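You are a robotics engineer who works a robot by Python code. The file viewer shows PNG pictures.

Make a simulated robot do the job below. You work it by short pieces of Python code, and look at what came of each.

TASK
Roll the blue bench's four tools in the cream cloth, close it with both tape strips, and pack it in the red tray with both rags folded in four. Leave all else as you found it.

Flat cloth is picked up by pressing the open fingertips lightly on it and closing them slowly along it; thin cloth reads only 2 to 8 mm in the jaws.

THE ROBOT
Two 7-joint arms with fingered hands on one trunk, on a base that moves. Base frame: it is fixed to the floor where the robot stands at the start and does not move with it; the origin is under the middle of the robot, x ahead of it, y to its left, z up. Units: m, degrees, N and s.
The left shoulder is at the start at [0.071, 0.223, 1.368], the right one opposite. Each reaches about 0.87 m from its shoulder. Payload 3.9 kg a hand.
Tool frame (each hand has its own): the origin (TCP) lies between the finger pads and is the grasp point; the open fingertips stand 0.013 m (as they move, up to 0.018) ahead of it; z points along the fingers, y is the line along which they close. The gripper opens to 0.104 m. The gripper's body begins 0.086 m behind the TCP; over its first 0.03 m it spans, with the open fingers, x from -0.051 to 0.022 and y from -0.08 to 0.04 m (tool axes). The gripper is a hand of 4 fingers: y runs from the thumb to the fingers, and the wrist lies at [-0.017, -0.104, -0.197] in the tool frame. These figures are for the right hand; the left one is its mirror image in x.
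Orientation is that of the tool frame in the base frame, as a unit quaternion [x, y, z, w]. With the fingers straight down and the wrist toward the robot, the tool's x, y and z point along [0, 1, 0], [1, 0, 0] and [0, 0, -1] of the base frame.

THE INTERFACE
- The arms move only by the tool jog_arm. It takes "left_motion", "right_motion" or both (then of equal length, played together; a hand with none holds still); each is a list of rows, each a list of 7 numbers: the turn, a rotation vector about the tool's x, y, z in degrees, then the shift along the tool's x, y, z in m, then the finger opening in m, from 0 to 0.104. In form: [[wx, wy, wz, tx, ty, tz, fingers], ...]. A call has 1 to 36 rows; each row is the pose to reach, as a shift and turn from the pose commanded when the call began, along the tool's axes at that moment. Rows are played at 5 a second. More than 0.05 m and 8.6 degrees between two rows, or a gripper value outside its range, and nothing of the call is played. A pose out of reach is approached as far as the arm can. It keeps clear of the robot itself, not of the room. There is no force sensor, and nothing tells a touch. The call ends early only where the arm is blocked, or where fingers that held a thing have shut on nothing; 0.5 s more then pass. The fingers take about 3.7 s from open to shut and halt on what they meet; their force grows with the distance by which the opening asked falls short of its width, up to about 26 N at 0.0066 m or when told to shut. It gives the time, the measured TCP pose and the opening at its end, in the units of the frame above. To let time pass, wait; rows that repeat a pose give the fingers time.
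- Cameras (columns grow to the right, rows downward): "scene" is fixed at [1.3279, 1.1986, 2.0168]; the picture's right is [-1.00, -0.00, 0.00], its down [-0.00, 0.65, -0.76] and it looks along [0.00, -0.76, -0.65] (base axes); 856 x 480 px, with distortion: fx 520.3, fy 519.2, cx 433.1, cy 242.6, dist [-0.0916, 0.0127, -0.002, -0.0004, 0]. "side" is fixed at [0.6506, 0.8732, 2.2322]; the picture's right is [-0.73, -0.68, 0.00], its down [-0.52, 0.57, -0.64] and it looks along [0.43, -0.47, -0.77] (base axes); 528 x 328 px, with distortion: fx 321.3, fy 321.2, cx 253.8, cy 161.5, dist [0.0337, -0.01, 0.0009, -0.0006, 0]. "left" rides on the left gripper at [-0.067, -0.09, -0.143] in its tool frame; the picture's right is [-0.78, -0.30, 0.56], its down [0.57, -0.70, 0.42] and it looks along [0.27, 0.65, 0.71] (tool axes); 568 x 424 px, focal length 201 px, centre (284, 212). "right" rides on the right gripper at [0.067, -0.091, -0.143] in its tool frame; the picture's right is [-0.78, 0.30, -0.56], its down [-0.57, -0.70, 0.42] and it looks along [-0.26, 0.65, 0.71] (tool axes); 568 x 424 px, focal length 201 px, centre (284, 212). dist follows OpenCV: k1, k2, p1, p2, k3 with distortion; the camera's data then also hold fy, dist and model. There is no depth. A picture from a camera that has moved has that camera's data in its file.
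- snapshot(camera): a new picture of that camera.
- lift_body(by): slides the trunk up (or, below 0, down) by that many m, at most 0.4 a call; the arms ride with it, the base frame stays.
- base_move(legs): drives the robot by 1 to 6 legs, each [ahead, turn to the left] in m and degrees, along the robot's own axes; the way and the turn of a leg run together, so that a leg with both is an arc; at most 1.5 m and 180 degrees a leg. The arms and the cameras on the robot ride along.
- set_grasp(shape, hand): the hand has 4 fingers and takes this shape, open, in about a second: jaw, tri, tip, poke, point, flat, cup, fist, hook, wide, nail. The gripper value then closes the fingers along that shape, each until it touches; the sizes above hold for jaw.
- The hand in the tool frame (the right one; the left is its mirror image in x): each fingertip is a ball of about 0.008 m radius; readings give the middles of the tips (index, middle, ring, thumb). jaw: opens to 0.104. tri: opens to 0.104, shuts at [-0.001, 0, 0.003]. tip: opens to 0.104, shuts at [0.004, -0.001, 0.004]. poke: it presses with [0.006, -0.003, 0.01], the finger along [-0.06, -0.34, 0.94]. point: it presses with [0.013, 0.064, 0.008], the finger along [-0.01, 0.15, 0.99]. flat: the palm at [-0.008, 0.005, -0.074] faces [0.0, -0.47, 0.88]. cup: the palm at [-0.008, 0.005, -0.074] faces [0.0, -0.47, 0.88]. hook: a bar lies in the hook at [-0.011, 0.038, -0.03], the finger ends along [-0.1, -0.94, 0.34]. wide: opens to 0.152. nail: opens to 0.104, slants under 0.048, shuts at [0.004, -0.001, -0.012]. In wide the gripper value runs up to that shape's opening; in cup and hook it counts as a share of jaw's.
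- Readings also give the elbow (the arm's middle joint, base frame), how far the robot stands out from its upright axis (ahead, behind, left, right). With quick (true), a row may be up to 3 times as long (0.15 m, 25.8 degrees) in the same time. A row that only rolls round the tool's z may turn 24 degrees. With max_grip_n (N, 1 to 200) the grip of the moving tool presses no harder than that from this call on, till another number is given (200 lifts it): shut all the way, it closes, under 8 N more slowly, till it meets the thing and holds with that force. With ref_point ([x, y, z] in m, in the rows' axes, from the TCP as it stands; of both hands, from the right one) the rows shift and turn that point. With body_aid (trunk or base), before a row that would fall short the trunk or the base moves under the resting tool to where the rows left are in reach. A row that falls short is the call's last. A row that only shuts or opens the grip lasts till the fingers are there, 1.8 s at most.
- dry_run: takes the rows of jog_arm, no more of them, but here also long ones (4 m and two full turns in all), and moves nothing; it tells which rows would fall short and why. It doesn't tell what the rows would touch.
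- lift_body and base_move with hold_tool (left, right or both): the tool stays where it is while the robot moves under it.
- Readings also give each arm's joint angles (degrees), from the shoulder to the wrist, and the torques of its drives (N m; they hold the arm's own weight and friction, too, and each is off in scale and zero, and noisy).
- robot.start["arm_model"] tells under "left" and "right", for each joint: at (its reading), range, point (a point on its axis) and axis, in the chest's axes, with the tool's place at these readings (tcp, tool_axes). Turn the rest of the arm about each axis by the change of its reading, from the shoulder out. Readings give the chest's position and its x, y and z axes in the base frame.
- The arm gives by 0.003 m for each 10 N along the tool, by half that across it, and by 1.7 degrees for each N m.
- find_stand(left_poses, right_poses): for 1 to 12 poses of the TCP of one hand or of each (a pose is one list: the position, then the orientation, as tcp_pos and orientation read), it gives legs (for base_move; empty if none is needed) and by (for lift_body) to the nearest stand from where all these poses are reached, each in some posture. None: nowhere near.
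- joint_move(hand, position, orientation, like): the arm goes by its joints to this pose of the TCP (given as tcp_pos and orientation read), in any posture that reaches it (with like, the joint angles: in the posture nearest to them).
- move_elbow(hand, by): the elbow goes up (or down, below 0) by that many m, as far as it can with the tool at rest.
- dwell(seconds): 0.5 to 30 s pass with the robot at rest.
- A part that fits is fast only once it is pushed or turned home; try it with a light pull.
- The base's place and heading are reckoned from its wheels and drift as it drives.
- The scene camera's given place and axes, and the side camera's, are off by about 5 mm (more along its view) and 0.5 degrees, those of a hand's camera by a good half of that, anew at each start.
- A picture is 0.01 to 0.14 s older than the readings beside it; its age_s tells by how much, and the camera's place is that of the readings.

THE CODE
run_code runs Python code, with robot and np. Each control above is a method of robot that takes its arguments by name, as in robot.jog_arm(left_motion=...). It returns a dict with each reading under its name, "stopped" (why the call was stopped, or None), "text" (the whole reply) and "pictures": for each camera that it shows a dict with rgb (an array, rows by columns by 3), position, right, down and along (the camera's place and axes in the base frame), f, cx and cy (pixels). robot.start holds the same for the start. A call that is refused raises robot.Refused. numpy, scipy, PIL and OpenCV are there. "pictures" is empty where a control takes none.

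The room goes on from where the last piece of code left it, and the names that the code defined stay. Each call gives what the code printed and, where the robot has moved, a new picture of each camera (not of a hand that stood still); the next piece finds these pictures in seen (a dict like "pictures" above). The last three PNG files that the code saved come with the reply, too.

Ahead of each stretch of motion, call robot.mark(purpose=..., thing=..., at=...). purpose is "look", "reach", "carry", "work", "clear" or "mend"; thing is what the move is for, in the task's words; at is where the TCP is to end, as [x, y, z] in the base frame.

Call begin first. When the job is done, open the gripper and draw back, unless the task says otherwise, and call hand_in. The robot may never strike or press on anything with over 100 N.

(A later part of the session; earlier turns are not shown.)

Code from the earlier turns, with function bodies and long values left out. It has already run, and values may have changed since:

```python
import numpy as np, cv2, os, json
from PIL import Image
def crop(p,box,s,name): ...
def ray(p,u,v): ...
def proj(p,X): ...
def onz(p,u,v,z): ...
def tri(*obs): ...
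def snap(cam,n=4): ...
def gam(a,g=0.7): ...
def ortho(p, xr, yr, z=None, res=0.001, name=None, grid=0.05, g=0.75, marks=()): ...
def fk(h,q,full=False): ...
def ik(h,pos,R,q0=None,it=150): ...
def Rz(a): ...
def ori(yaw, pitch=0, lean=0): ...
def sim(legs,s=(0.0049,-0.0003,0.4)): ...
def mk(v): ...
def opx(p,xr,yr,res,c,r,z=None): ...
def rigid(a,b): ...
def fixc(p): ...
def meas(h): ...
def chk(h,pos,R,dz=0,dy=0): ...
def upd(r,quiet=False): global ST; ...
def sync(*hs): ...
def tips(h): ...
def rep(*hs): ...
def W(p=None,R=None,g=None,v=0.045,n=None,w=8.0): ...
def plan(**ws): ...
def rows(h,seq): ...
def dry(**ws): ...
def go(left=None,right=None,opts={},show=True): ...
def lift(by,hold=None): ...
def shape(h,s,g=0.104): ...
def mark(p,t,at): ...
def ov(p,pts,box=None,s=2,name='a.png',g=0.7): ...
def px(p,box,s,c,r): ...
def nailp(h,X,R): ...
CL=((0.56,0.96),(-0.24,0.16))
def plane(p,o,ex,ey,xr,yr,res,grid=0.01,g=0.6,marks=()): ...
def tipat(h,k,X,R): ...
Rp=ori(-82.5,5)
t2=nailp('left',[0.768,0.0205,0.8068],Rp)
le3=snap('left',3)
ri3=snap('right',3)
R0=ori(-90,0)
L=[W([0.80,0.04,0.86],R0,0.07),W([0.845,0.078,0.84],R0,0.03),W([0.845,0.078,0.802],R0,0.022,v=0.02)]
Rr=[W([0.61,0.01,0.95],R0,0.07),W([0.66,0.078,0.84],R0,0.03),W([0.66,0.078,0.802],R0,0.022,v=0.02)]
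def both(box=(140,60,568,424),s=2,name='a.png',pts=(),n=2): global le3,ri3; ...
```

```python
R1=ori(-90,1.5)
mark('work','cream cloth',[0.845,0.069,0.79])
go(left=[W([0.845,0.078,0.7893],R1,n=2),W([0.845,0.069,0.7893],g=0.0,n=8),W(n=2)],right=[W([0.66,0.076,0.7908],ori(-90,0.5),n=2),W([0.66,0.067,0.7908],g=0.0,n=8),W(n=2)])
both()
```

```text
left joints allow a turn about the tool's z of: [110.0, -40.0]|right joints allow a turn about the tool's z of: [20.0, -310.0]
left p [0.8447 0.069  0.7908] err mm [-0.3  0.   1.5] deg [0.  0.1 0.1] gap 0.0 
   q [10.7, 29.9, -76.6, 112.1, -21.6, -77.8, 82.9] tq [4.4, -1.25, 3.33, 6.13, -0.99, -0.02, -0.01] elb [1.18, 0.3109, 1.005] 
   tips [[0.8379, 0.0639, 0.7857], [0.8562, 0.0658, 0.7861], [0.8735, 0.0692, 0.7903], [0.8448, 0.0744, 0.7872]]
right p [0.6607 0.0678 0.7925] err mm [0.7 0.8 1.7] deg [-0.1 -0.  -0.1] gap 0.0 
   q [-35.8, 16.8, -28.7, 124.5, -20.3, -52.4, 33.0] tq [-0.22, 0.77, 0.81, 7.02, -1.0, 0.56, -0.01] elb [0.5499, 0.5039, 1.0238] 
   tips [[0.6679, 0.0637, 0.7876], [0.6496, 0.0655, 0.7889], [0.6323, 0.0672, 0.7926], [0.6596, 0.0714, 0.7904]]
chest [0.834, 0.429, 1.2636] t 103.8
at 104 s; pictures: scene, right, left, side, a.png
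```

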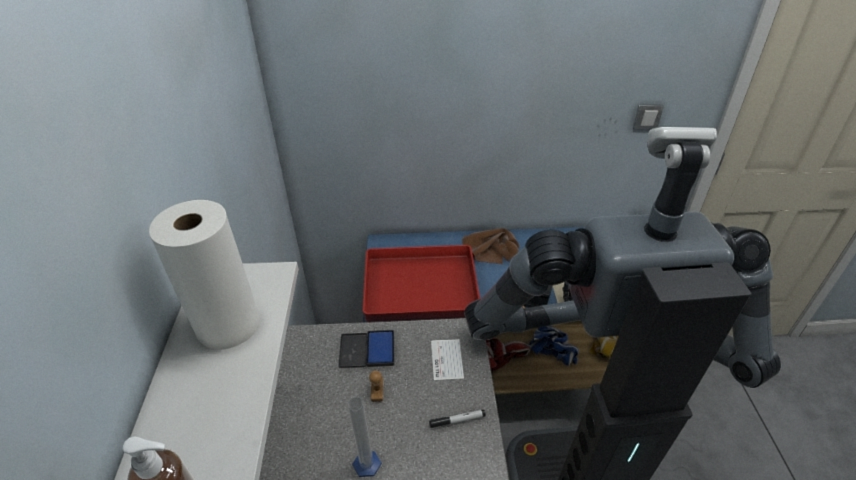

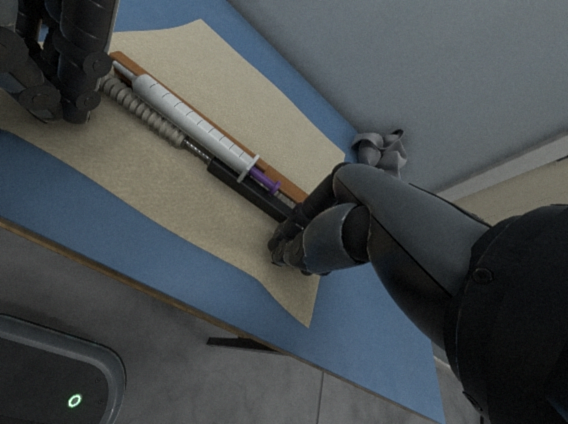

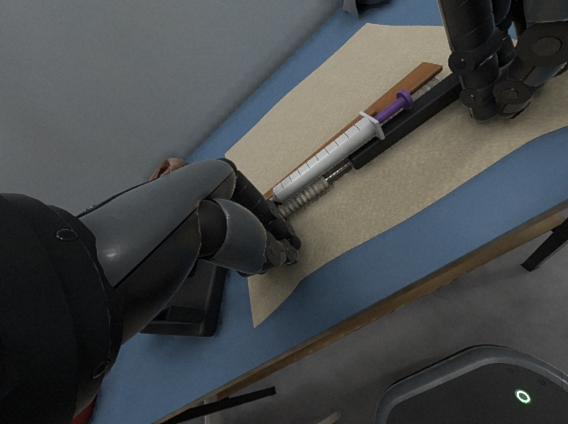

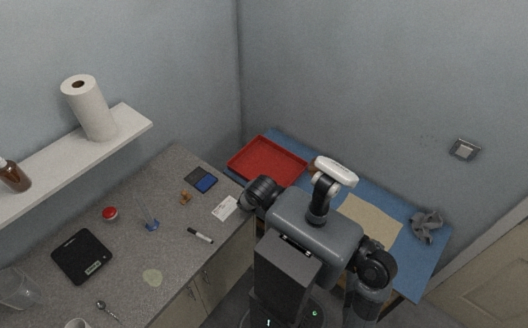

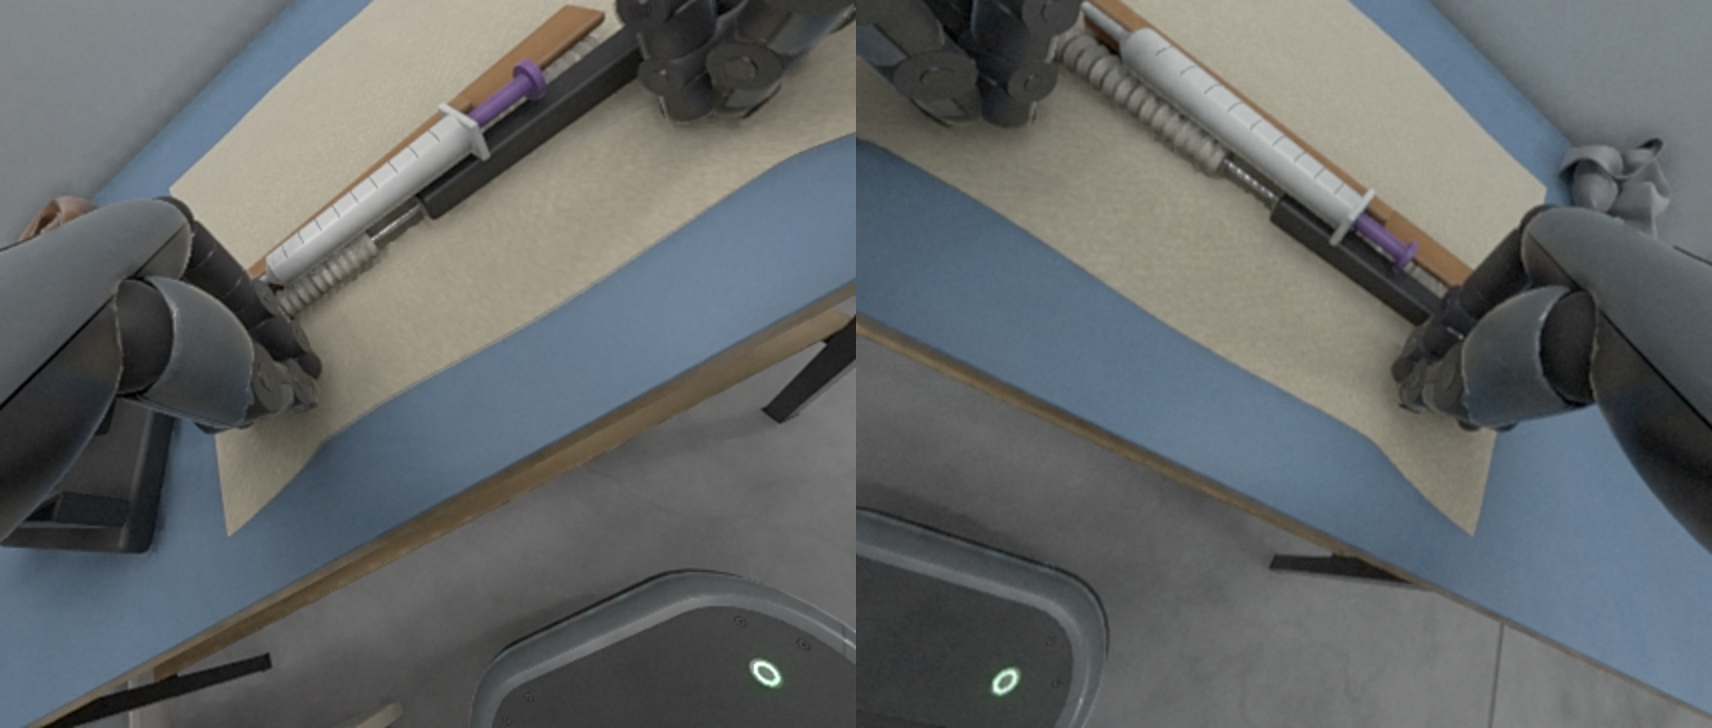

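```python
mark('mend','cream cloth',[0.845,0.069,0.803])
go(left=[W([0.845,0.069,0.803],v=0.006)],right=[W([0.66,0.067,0.804],v=0.006)])
both()
Image.fromarray(np.hstack([ortho(p,(0.56,0.96),(-0.1,0.16),z=0.78,res=0.0005,grid=0.02,marks=list(tips('left'))+list(tips('right'))) for p in(le3,ri3)])).save('b.png')
```

```text
left joints allow a turn about the tool's z of: [100.0, -40.0]|right joints allow a turn about the tool's z of: [20.0, -310.0]
left p [0.8459 0.069  0.8035] err mm [0.9 0.  0.5] deg [0.  0.1 0.1] gap 0.0 
   q [10.6, 30.1, -76.0, 114.4, -21.1, -79.7, 81.6] tq [5.62, -1.78, 3.68, 7.03, -1.3, 0.15, 0.01] elb [1.1811, 0.312, 1.005] 
   tips [[0.8385, 0.0631, 0.8004], [0.8572, 0.0655, 0.8003], [0.8761, 0.065, 0.8036], [0.8455, 0.0739, 0.8006]]
right p [0.6605 0.0667 0.8047] err mm [ 0.5 -0.3  0.7] deg [-0.1  0.1 -0. ] gap 0.0 
   q [-35.9, 17.2, -28.8, 126.8, -19.8, -54.4, 32.4] tq [0.08, 1.05, 0.41, 8.62, -1.06, 0.65, 0.02] elb [0.548, 0.505, 1.025] 
   tips [[0.6675, 0.0616, 0.7998], [0.6494, 0.062, 0.801], [0.6304, 0.0619, 0.805], [0.6598, 0.0729, 0.8008]]
chest [0.834, 0.4284, 1.2633] t 105.1
at 106 s; pictures: scene, right, left, side, a.png, b.png
```

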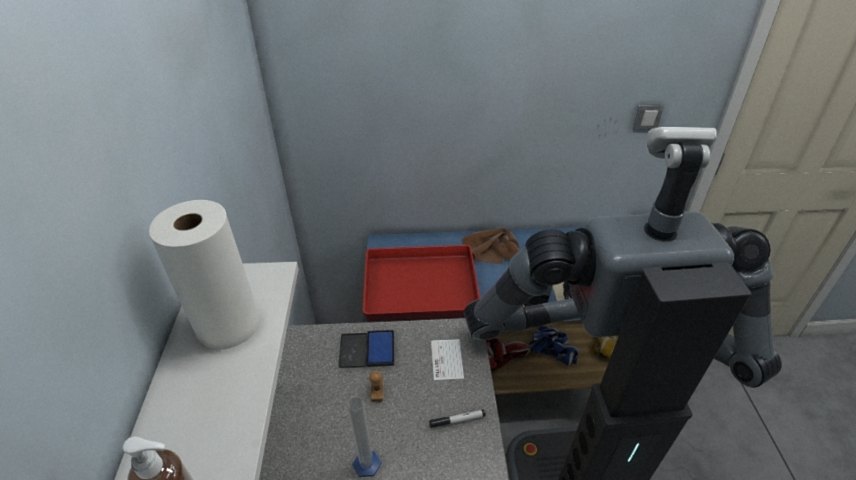

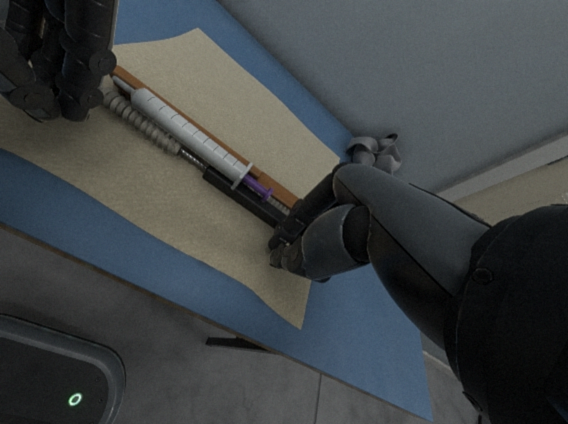

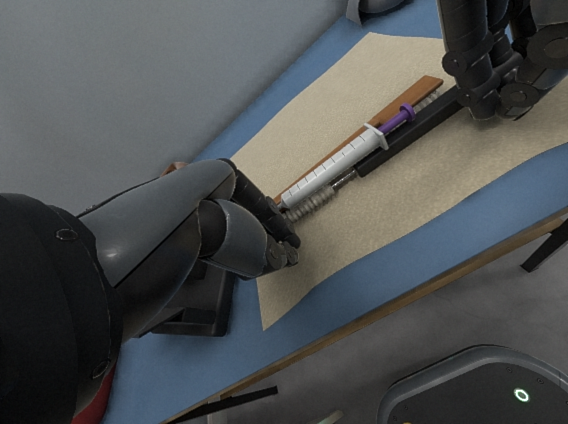

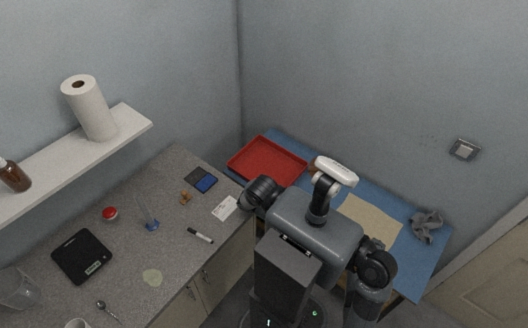

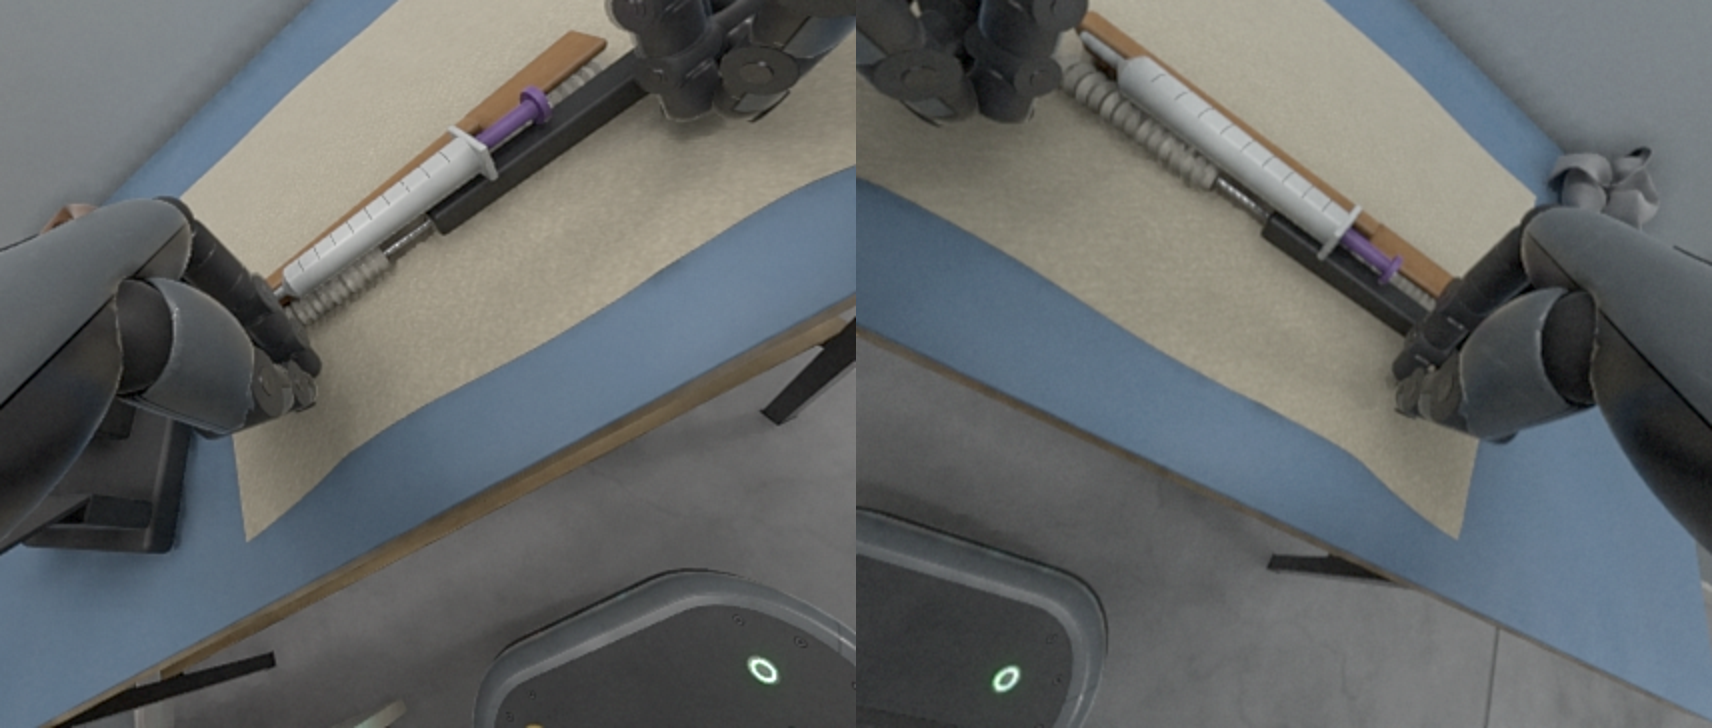

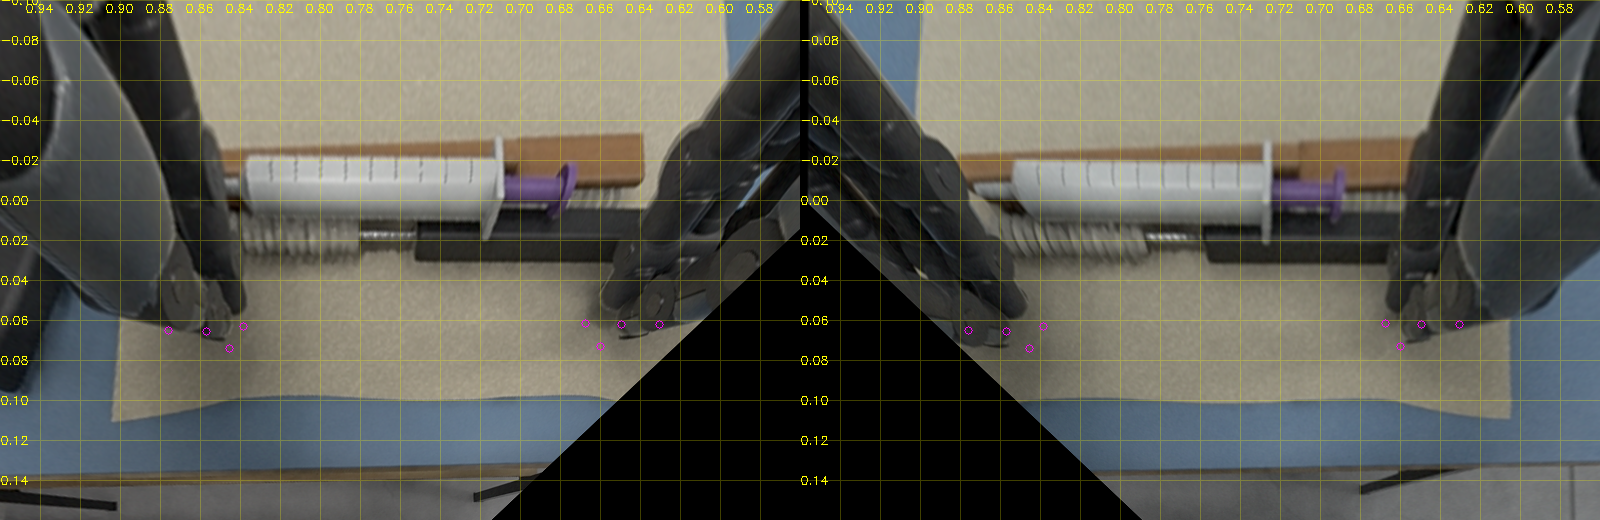

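```python
def thumbp(X,R,g): return np.array(X,float)-R@np.array([0,-(g/2+0.008),0.003])
R8=ori(-90,8)
def seq(x,z,ys): return [W(thumbp([x,y,z+dz],R8,g),R8,g,v=v,n=n) for y,dz,g,v,n in ys]
ys=[(0.094,0.010,0.03,0.02,4),(0.094,0,0.03,0.004,3),(0.072,0,0.012,0.004,8)]
go(left=seq(0.845,0.7852,ys[:2]),right=seq(0.66,0.7872,ys[:2]))
go(left=seq(0.845,0.7852,ys[2:]),right=seq(0.66,0.7872,ys[2:]))
both()
Image.fromarray(np.hstack([ortho(p,(0.56,0.96),(-0.1,0.16),z=0.78,res=0.0005,grid=0.02,marks=list(tips('left'))+list(tips('right'))) for p in(le3,ri3)])).save('b.png')
```

```text
left joints allow a turn about the tool's z of: [210.0, -40.0]|right joints allow a turn about the tool's z of: [20.0, -310.0]
left p [0.8451 0.0719 0.7934] err mm [0.1 0.3 2. ] deg [-0.   0.2 -0. ] gap 0.0288 
   q [9.7, 31.1, -79.5, 111.1, -30.8, -76.2, 87.9] tq [3.99, -0.47, 3.49, 5.96, -0.81, -0.02, -0.04] elb [1.186, 0.3189, 1.0059] 
   tips [[0.8366, 0.0498, 0.7921], [0.8565, 0.0488, 0.7926], [0.8762, 0.0498, 0.7964], [0.8454, 0.0939, 0.7876]]
right p [0.6609 0.0722 0.7956] err mm [0.9 0.6 2.2] deg [ 0.2 -0.  -0.1] gap 0.0295 
   q [-41.7, 14.9, -28.5, 123.4, -29.2, -40.4, 36.6] tq [-0.83, 1.1, -0.08, 7.23, -0.75, 0.31, -0.07] elb [0.5628, 0.531, 1.0391] 
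   tips [[0.67, 0.0493, 0.7945], [0.6502, 0.0485, 0.7946], [0.6297, 0.0496, 0.798], [0.6609, 0.0949, 0.7896]]
chest [0.834, 0.4292, 1.2635] t 109.8
left joints allow a turn about the tool's z of: [210.0, -40.0]|right joints allow a turn about the tool's z of: [20.0, -310.0]
left p [0.8454 0.0583 0.7903] err mm [ 0.4 -0.3  0.2] deg [-0.   0.1 -0. ] gap 0.0108 
   q [10.7, 30.4, -78.4, 109.5, -29.5, -75.1, 87.4] tq [5.07, -1.21, 3.55, 7.05, -1.24, 0.16, 0.06] elb [1.183, 0.313, 1.0061] 
   tips [[0.8373, 0.0491, 0.7886], [0.8561, 0.0451, 0.7887], [0.8756, 0.0502, 0.7912], [0.8452, 0.0664, 0.788]]
right p [0.6605 0.0574 0.7945] err mm [ 0.5 -1.2  2.4] deg [-0.5  0.1 -0. ] gap 0.0108 
   q [-39.2, 14.6, -27.9, 122.0, -28.4, -40.7, 36.4] tq [-1.53, -0.07, 0.06, 6.63, -0.77, 0.42, 0.04] elb [0.562, 0.5199, 1.0309] 
   tips [[0.6684, 0.0483, 0.7945], [0.6492, 0.0472, 0.794], [0.6308, 0.048, 0.7955], [0.6612, 0.0608, 0.7948]]
chest [0.8342, 0.4285, 1.2637] t 111.9
at 113 s; pictures: scene, right, left, side, a.png, b.png
```

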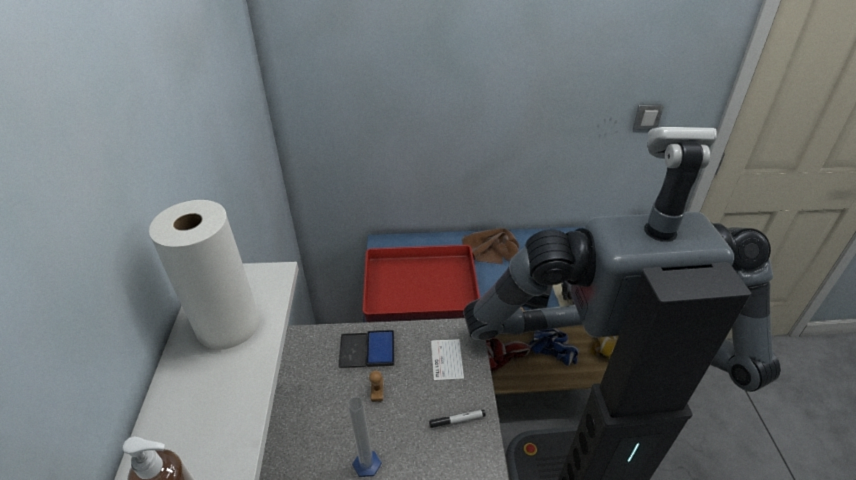

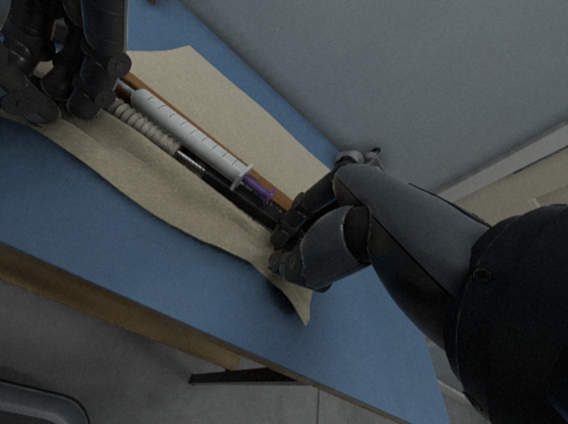

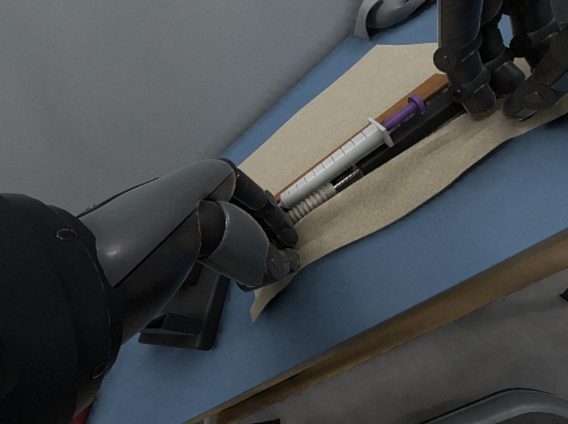

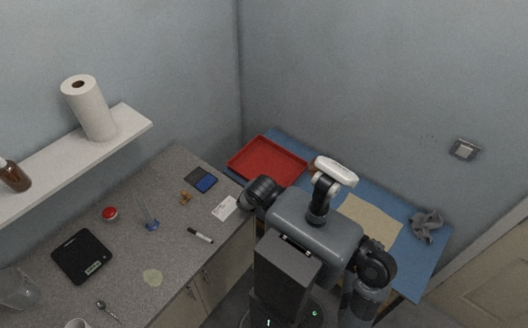

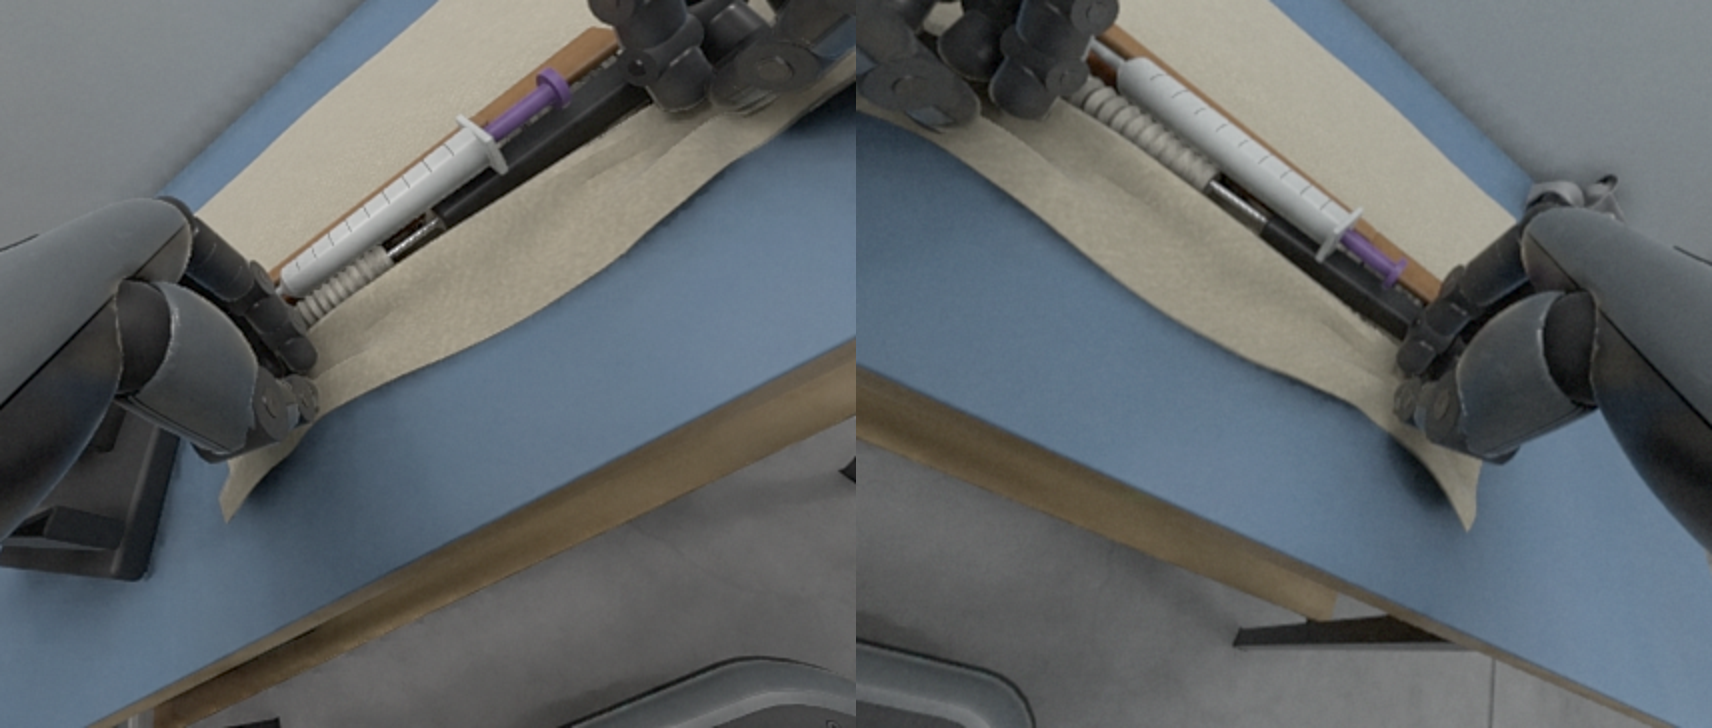

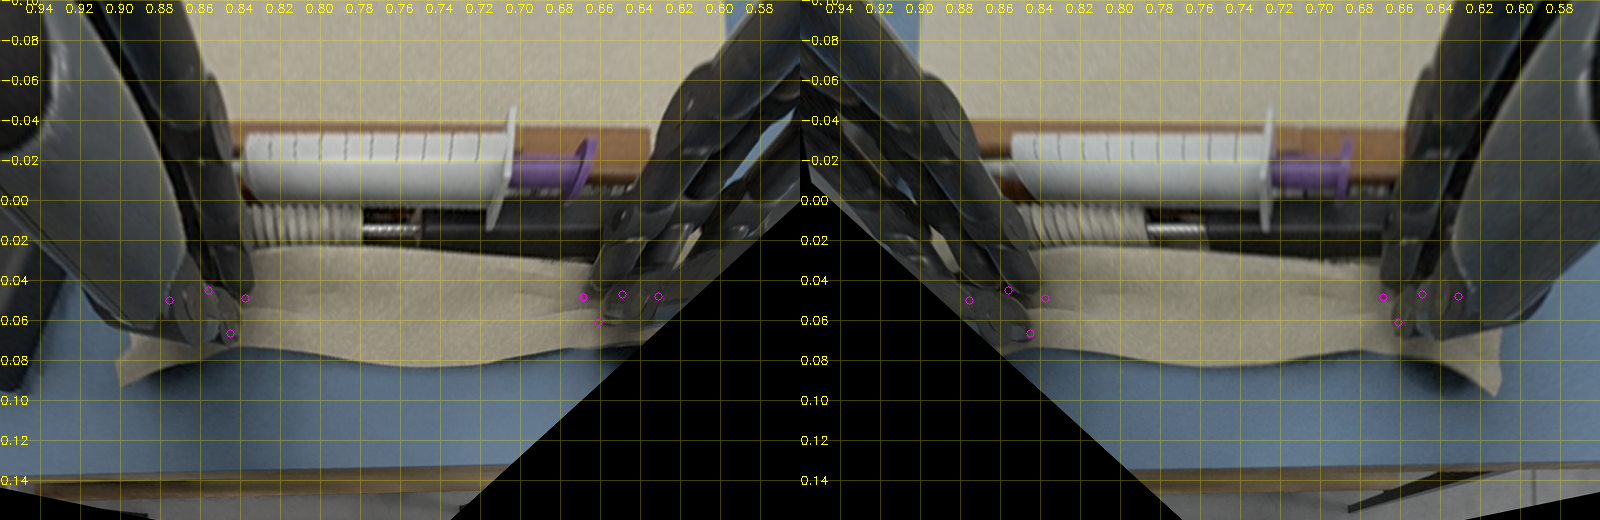

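```python
def sq(x,z,ys):
    out=[]
    for y,dz,g,pt,n in ys:
        R=ori(-90,pt);out.append(W(thumbp([x,y,z+dz],R,g),R,g,n=n))
    return out
ZL,ZR=0.7872,0.7892
ys=[(0.082,-0.002,0.016,14,3),(0.098,-0.002,0.022,14,3),(0.098,-0.004,0.022,3.5,3)]
go(left=sq(0.845,ZL,ys),right=sq(0.66,ZR,ys))
both(name='b.png')
ys=[(0.076,-0.004,0.0,7,9),(0.073,-0.004,0.0,7,3)]
mark('work','cream cloth',[0.845,0.066,0.79])
go(left=sq(0.845,ZL,ys),right=sq(0.66,ZR,ys))
both()
```

```text
left joints allow a turn about the tool's z of: [210.0, -40.0]|right joints allow a turn about the tool's z of: [20.0, -310.0]
left p [0.8448 0.078  0.791 ] err mm [-0.2 -1.2  3.6] deg [-0.1  0.4  0.2] gap 0.0234 
   q [9.3, 30.6, -78.0, 112.6, -25.7, -77.4, 84.9] tq [2.97, -0.81, 1.51, 4.44, -0.02, -0.07, -0.11] elb [1.1839, 0.3198, 1.0041] 
   tips [[0.8363, 0.0583, 0.7884], [0.8559, 0.0585, 0.7874], [0.8754, 0.06, 0.7924], [0.8443, 0.098, 0.7863]]
right p [0.6606 0.0776 0.7945] err mm [ 0.6 -1.6  5.1] deg [-0.5 -0.2 -0.2] gap 0.0209 
   q [-39.5, 18.6, -29.7, 125.1, -25.2, -46.6, 37.5] tq [-2.45, 1.94, -0.52, 3.85, -0.07, -0.41, -0.16] elb [0.5439, 0.521, 1.0359] 
   tips [[0.6687, 0.0592, 0.792], [0.6497, 0.0594, 0.7921], [0.6291, 0.0591, 0.7956], [0.6606, 0.0986, 0.7889]]
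chest [0.834, 0.4289, 1.2628] t 115.5
left joints allow a turn about the tool's z of: [210.0, -40.0]|right joints allow a turn about the tool's z of: [20.0, -310.0]
left p [0.8451 0.0654 0.7881] err mm [ 0.1 -0.   0.9] deg [0.  0.2 0.1] gap 0.0014 
   q [9.7, 30.4, -78.2, 110.1, -29.2, -75.4, 86.8] tq [4.81, -1.53, 3.39, 6.16, -1.0, 0.05, 0.0] elb [1.1819, 0.3168, 1.0041] 
   tips [[0.8385, 0.0598, 0.786], [0.8563, 0.062, 0.7869], [0.8753, 0.0637, 0.7886], [0.8458, 0.0666, 0.789]]
right p [0.6604 0.0656 0.7904] err mm [0.4 0.2 1.2] deg [ 0.2 -0.1 -0.2] gap 0.004 
   q [-39.0, 17.3, -28.9, 122.5, -27.8, -42.5, 38.8] tq [0.33, 0.37, 0.17, 7.85, -1.12, 0.56, 0.02] elb [0.549, 0.5191, 1.0329] 
   tips [[0.6678, 0.0573, 0.7885], [0.6493, 0.0596, 0.7897], [0.6304, 0.0611, 0.7906], [0.66, 0.0648, 0.7912]]
chest [0.8338, 0.4287, 1.2627] t 118.5
at 119 s; pictures: scene, right, left, side, b.png, a.png
```

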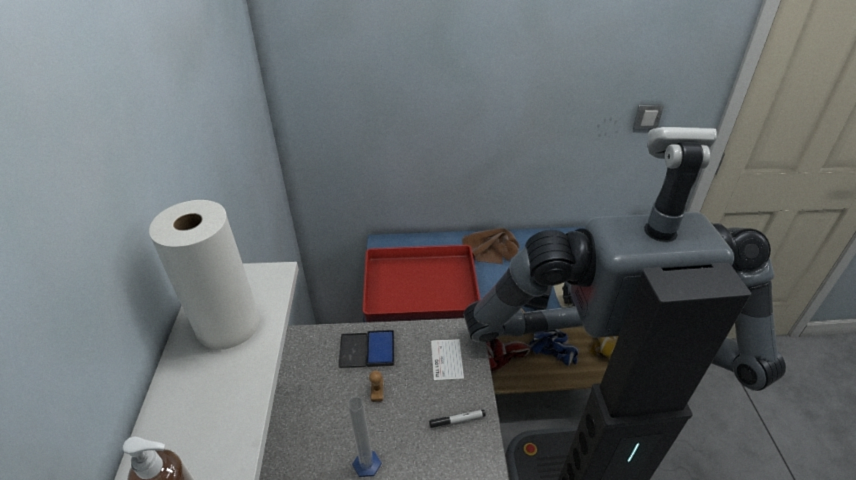

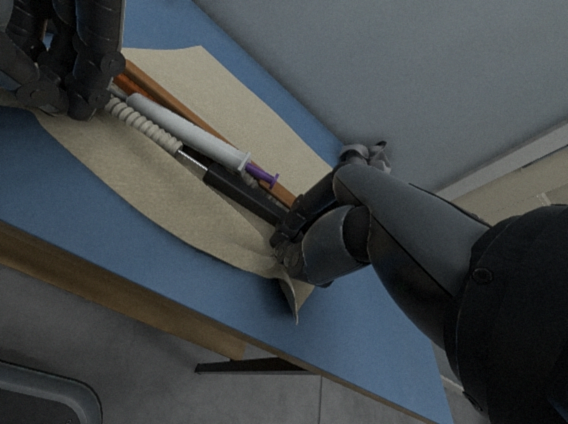

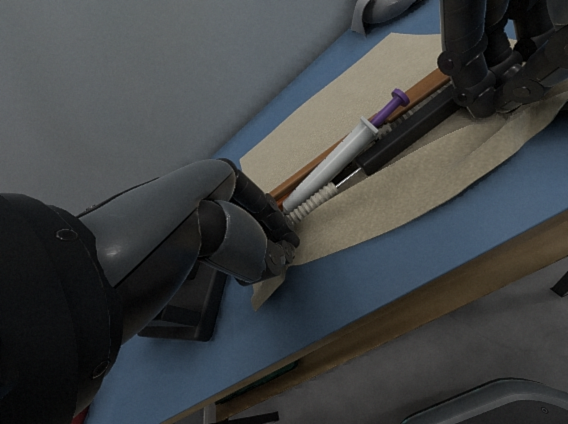

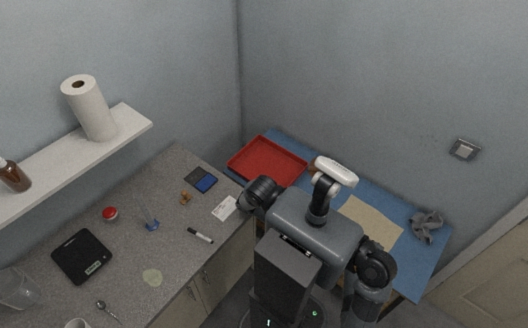

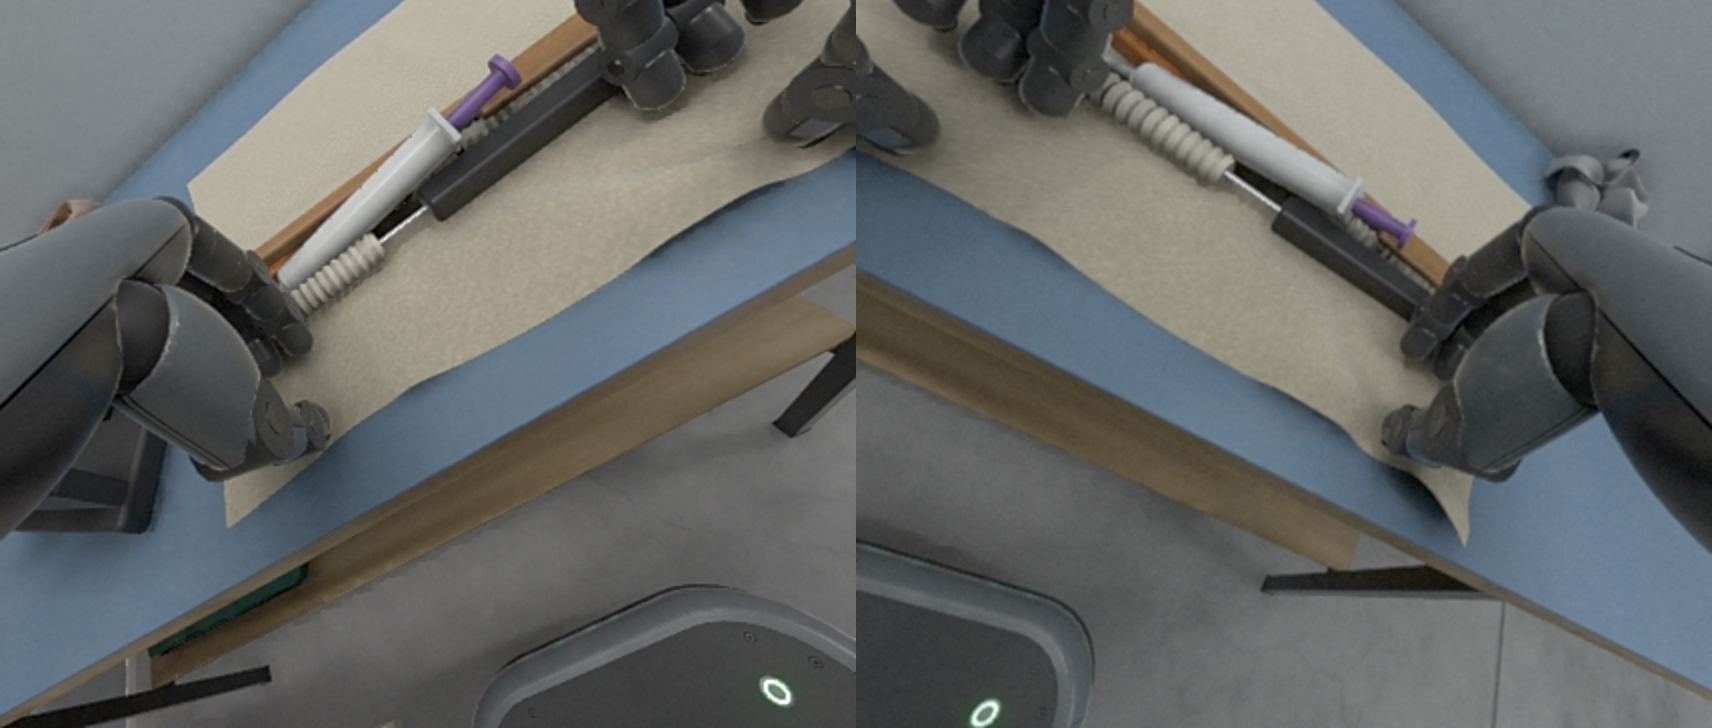

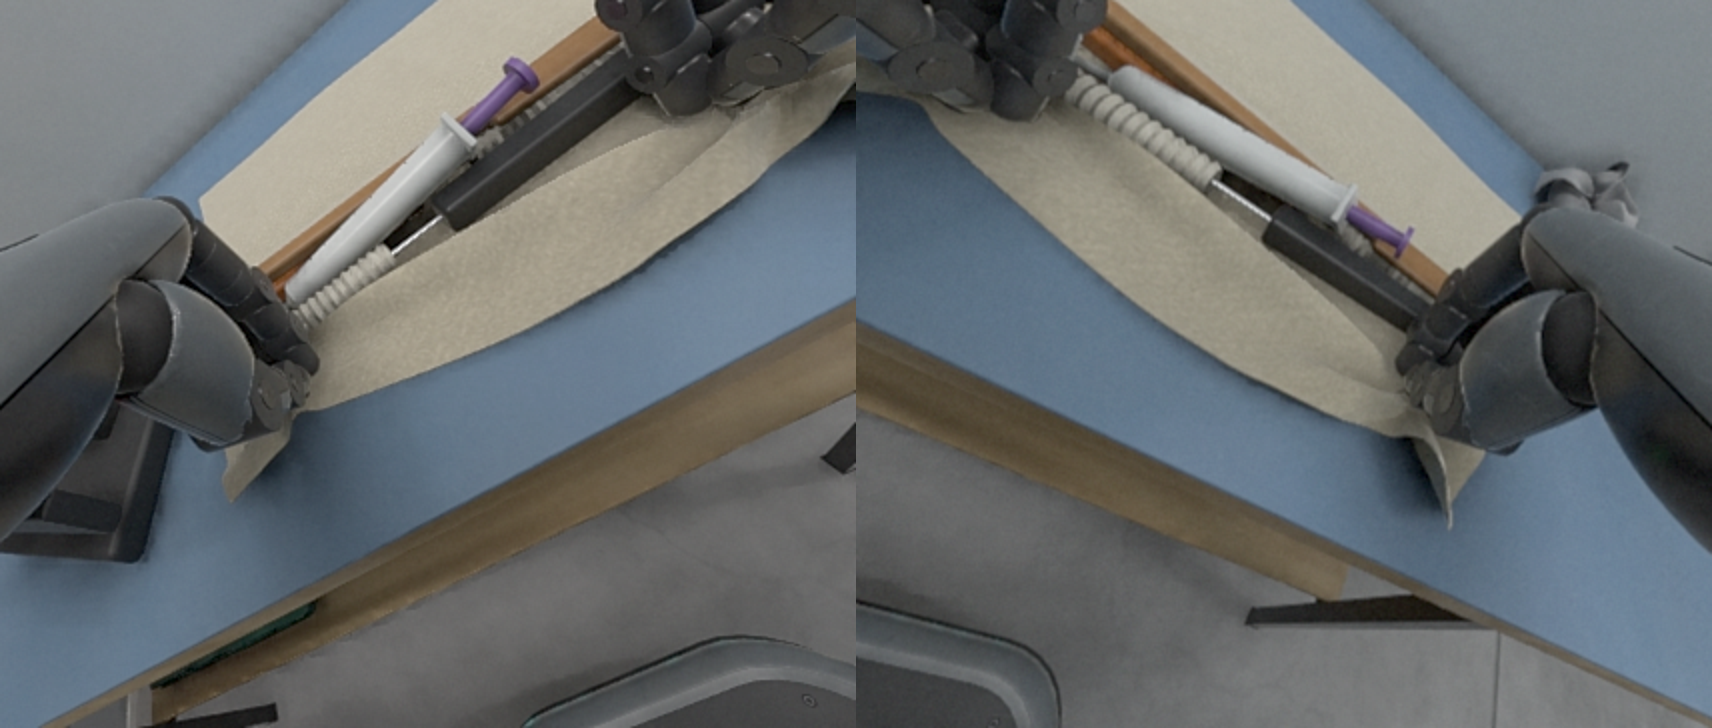

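```python
R7=ori(-90,4)
go(left=[W([0.845,0.062,0.808],R7,v=0.006)],right=[W([0.66,0.062,0.81],R7,v=0.006)])
both()
```

```text
left joints allow a turn about the tool's z of: [120.0, -40.0]|right joints allow a turn about the tool's z of: [20.0, -310.0]
left p [0.8449 0.0613 0.8085] err mm [-0.1 -0.7  0.5] deg [-0.   0.1  0.1] gap 0.0011 
   q [11.2, 30.3, -76.5, 114.1, -23.3, -79.1, 82.7] tq [5.56, -2.16, 3.85, 7.3, -1.28, 0.1, -0.01] elb [1.182, 0.309, 1.0061] 
   tips [[0.8383, 0.0558, 0.8061], [0.8561, 0.058, 0.8071], [0.8751, 0.0596, 0.809], [0.8456, 0.0625, 0.8094]]
right p [0.6602 0.062  0.8104] err mm [0.2 0.  0.4] deg [ 0.1 -0.2  0.2] gap 0.0022 
   q [-36.7, 19.3, -29.2, 127.0, -22.2, -50.5, 35.8] tq [0.82, 0.69, 0.73, 8.12, -1.11, 0.66, 0.04] elb [0.5389, 0.5081, 1.029] 
   tips [[0.6676, 0.0539, 0.8081], [0.6491, 0.056, 0.8094], [0.63, 0.0572, 0.8103], [0.6604, 0.0604, 0.8117]]
chest [0.8338, 0.4281, 1.2634] t 119.9
at 120 s; pictures: scene, right, left, side, a.png
```

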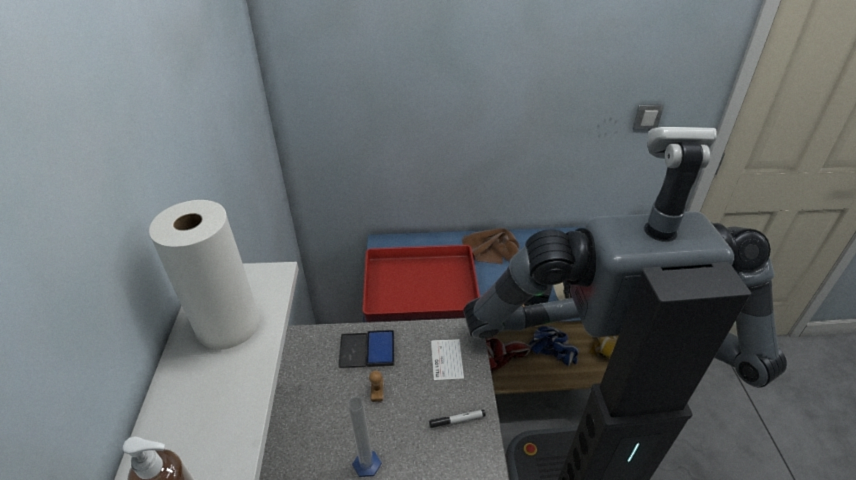

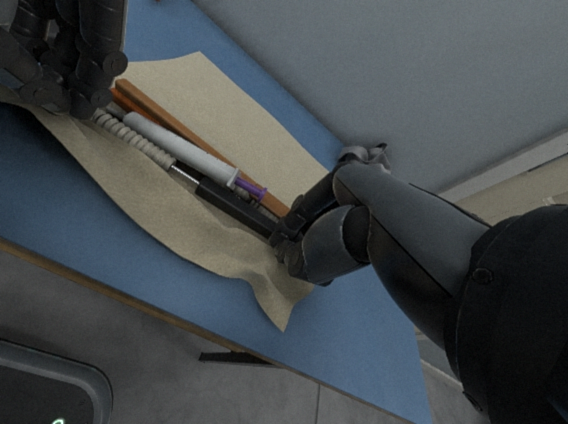

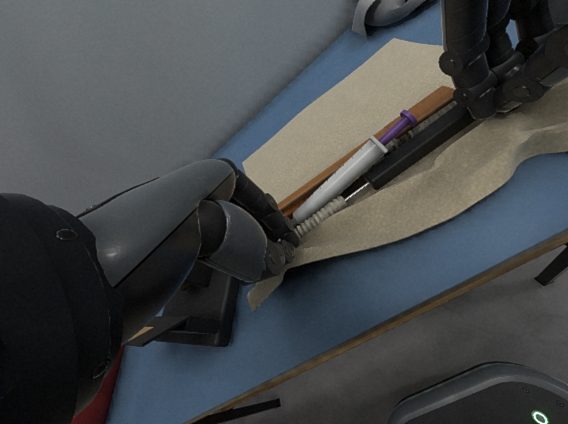

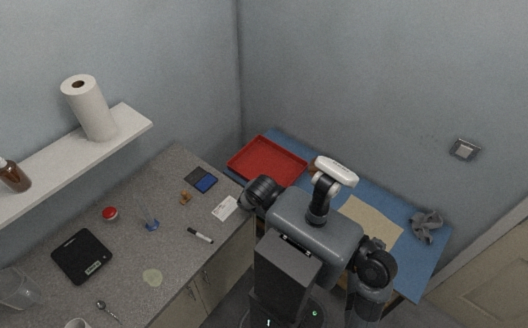

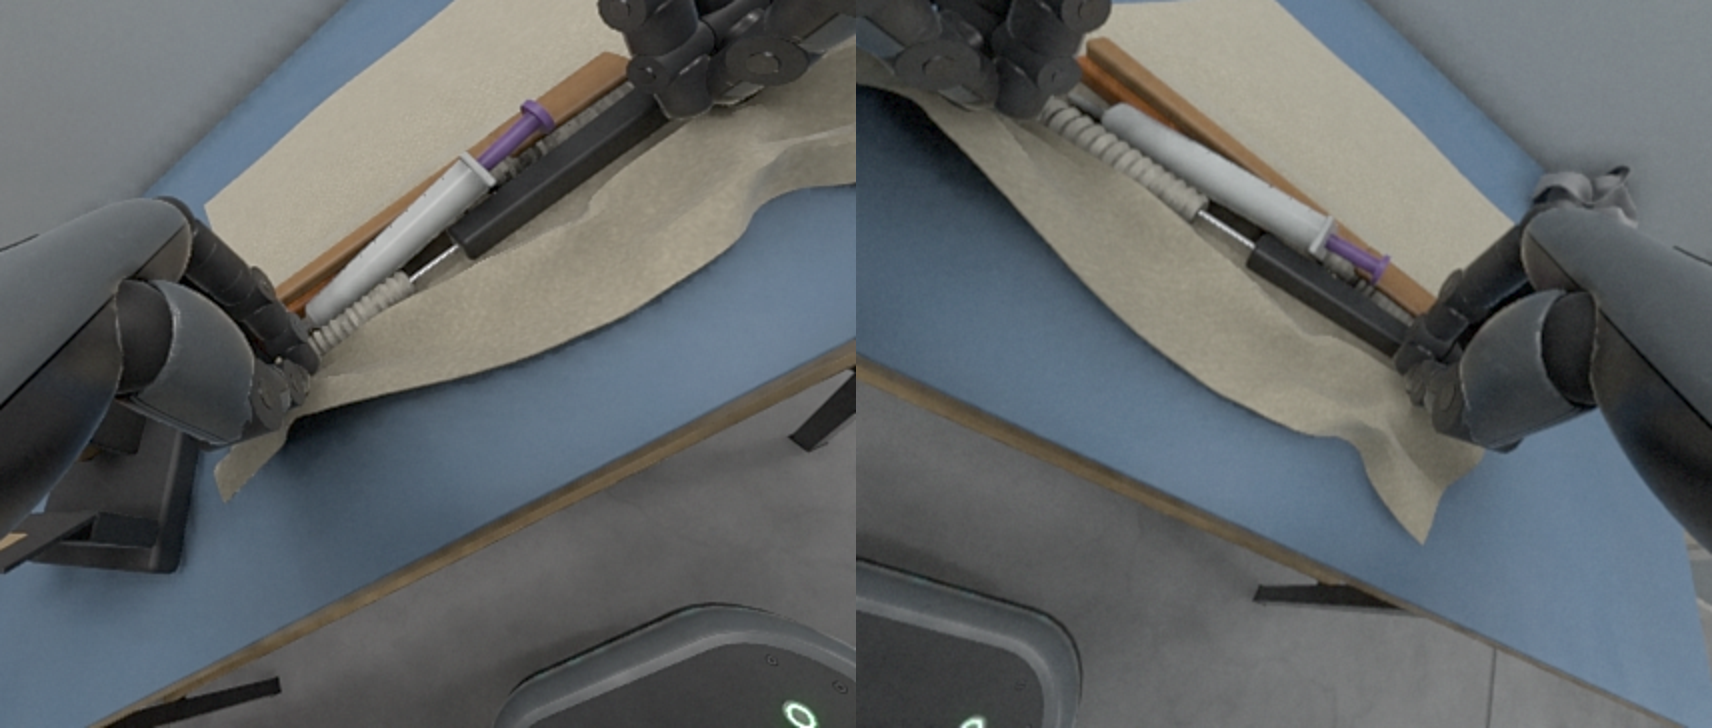

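```python
le3=snap('left',6);ri3=snap('right',6)
ov(le3,[],(380,40,568,220),6,'a.png',g=0.6);ov(ri3,[],(160,180,360,360),6,'b.png',g=0.6)
Image.fromarray(np.hstack([ortho(p,(0.56,0.96),(-0.1,0.16),z=0.782,res=0.0005,grid=0.02,marks=list(tips('left'))+list(tips('right'))) for p in(le3,ri3)])).save('c.png')
```

```text
at 120 s; pictures: a.png, b.png, c.png
```

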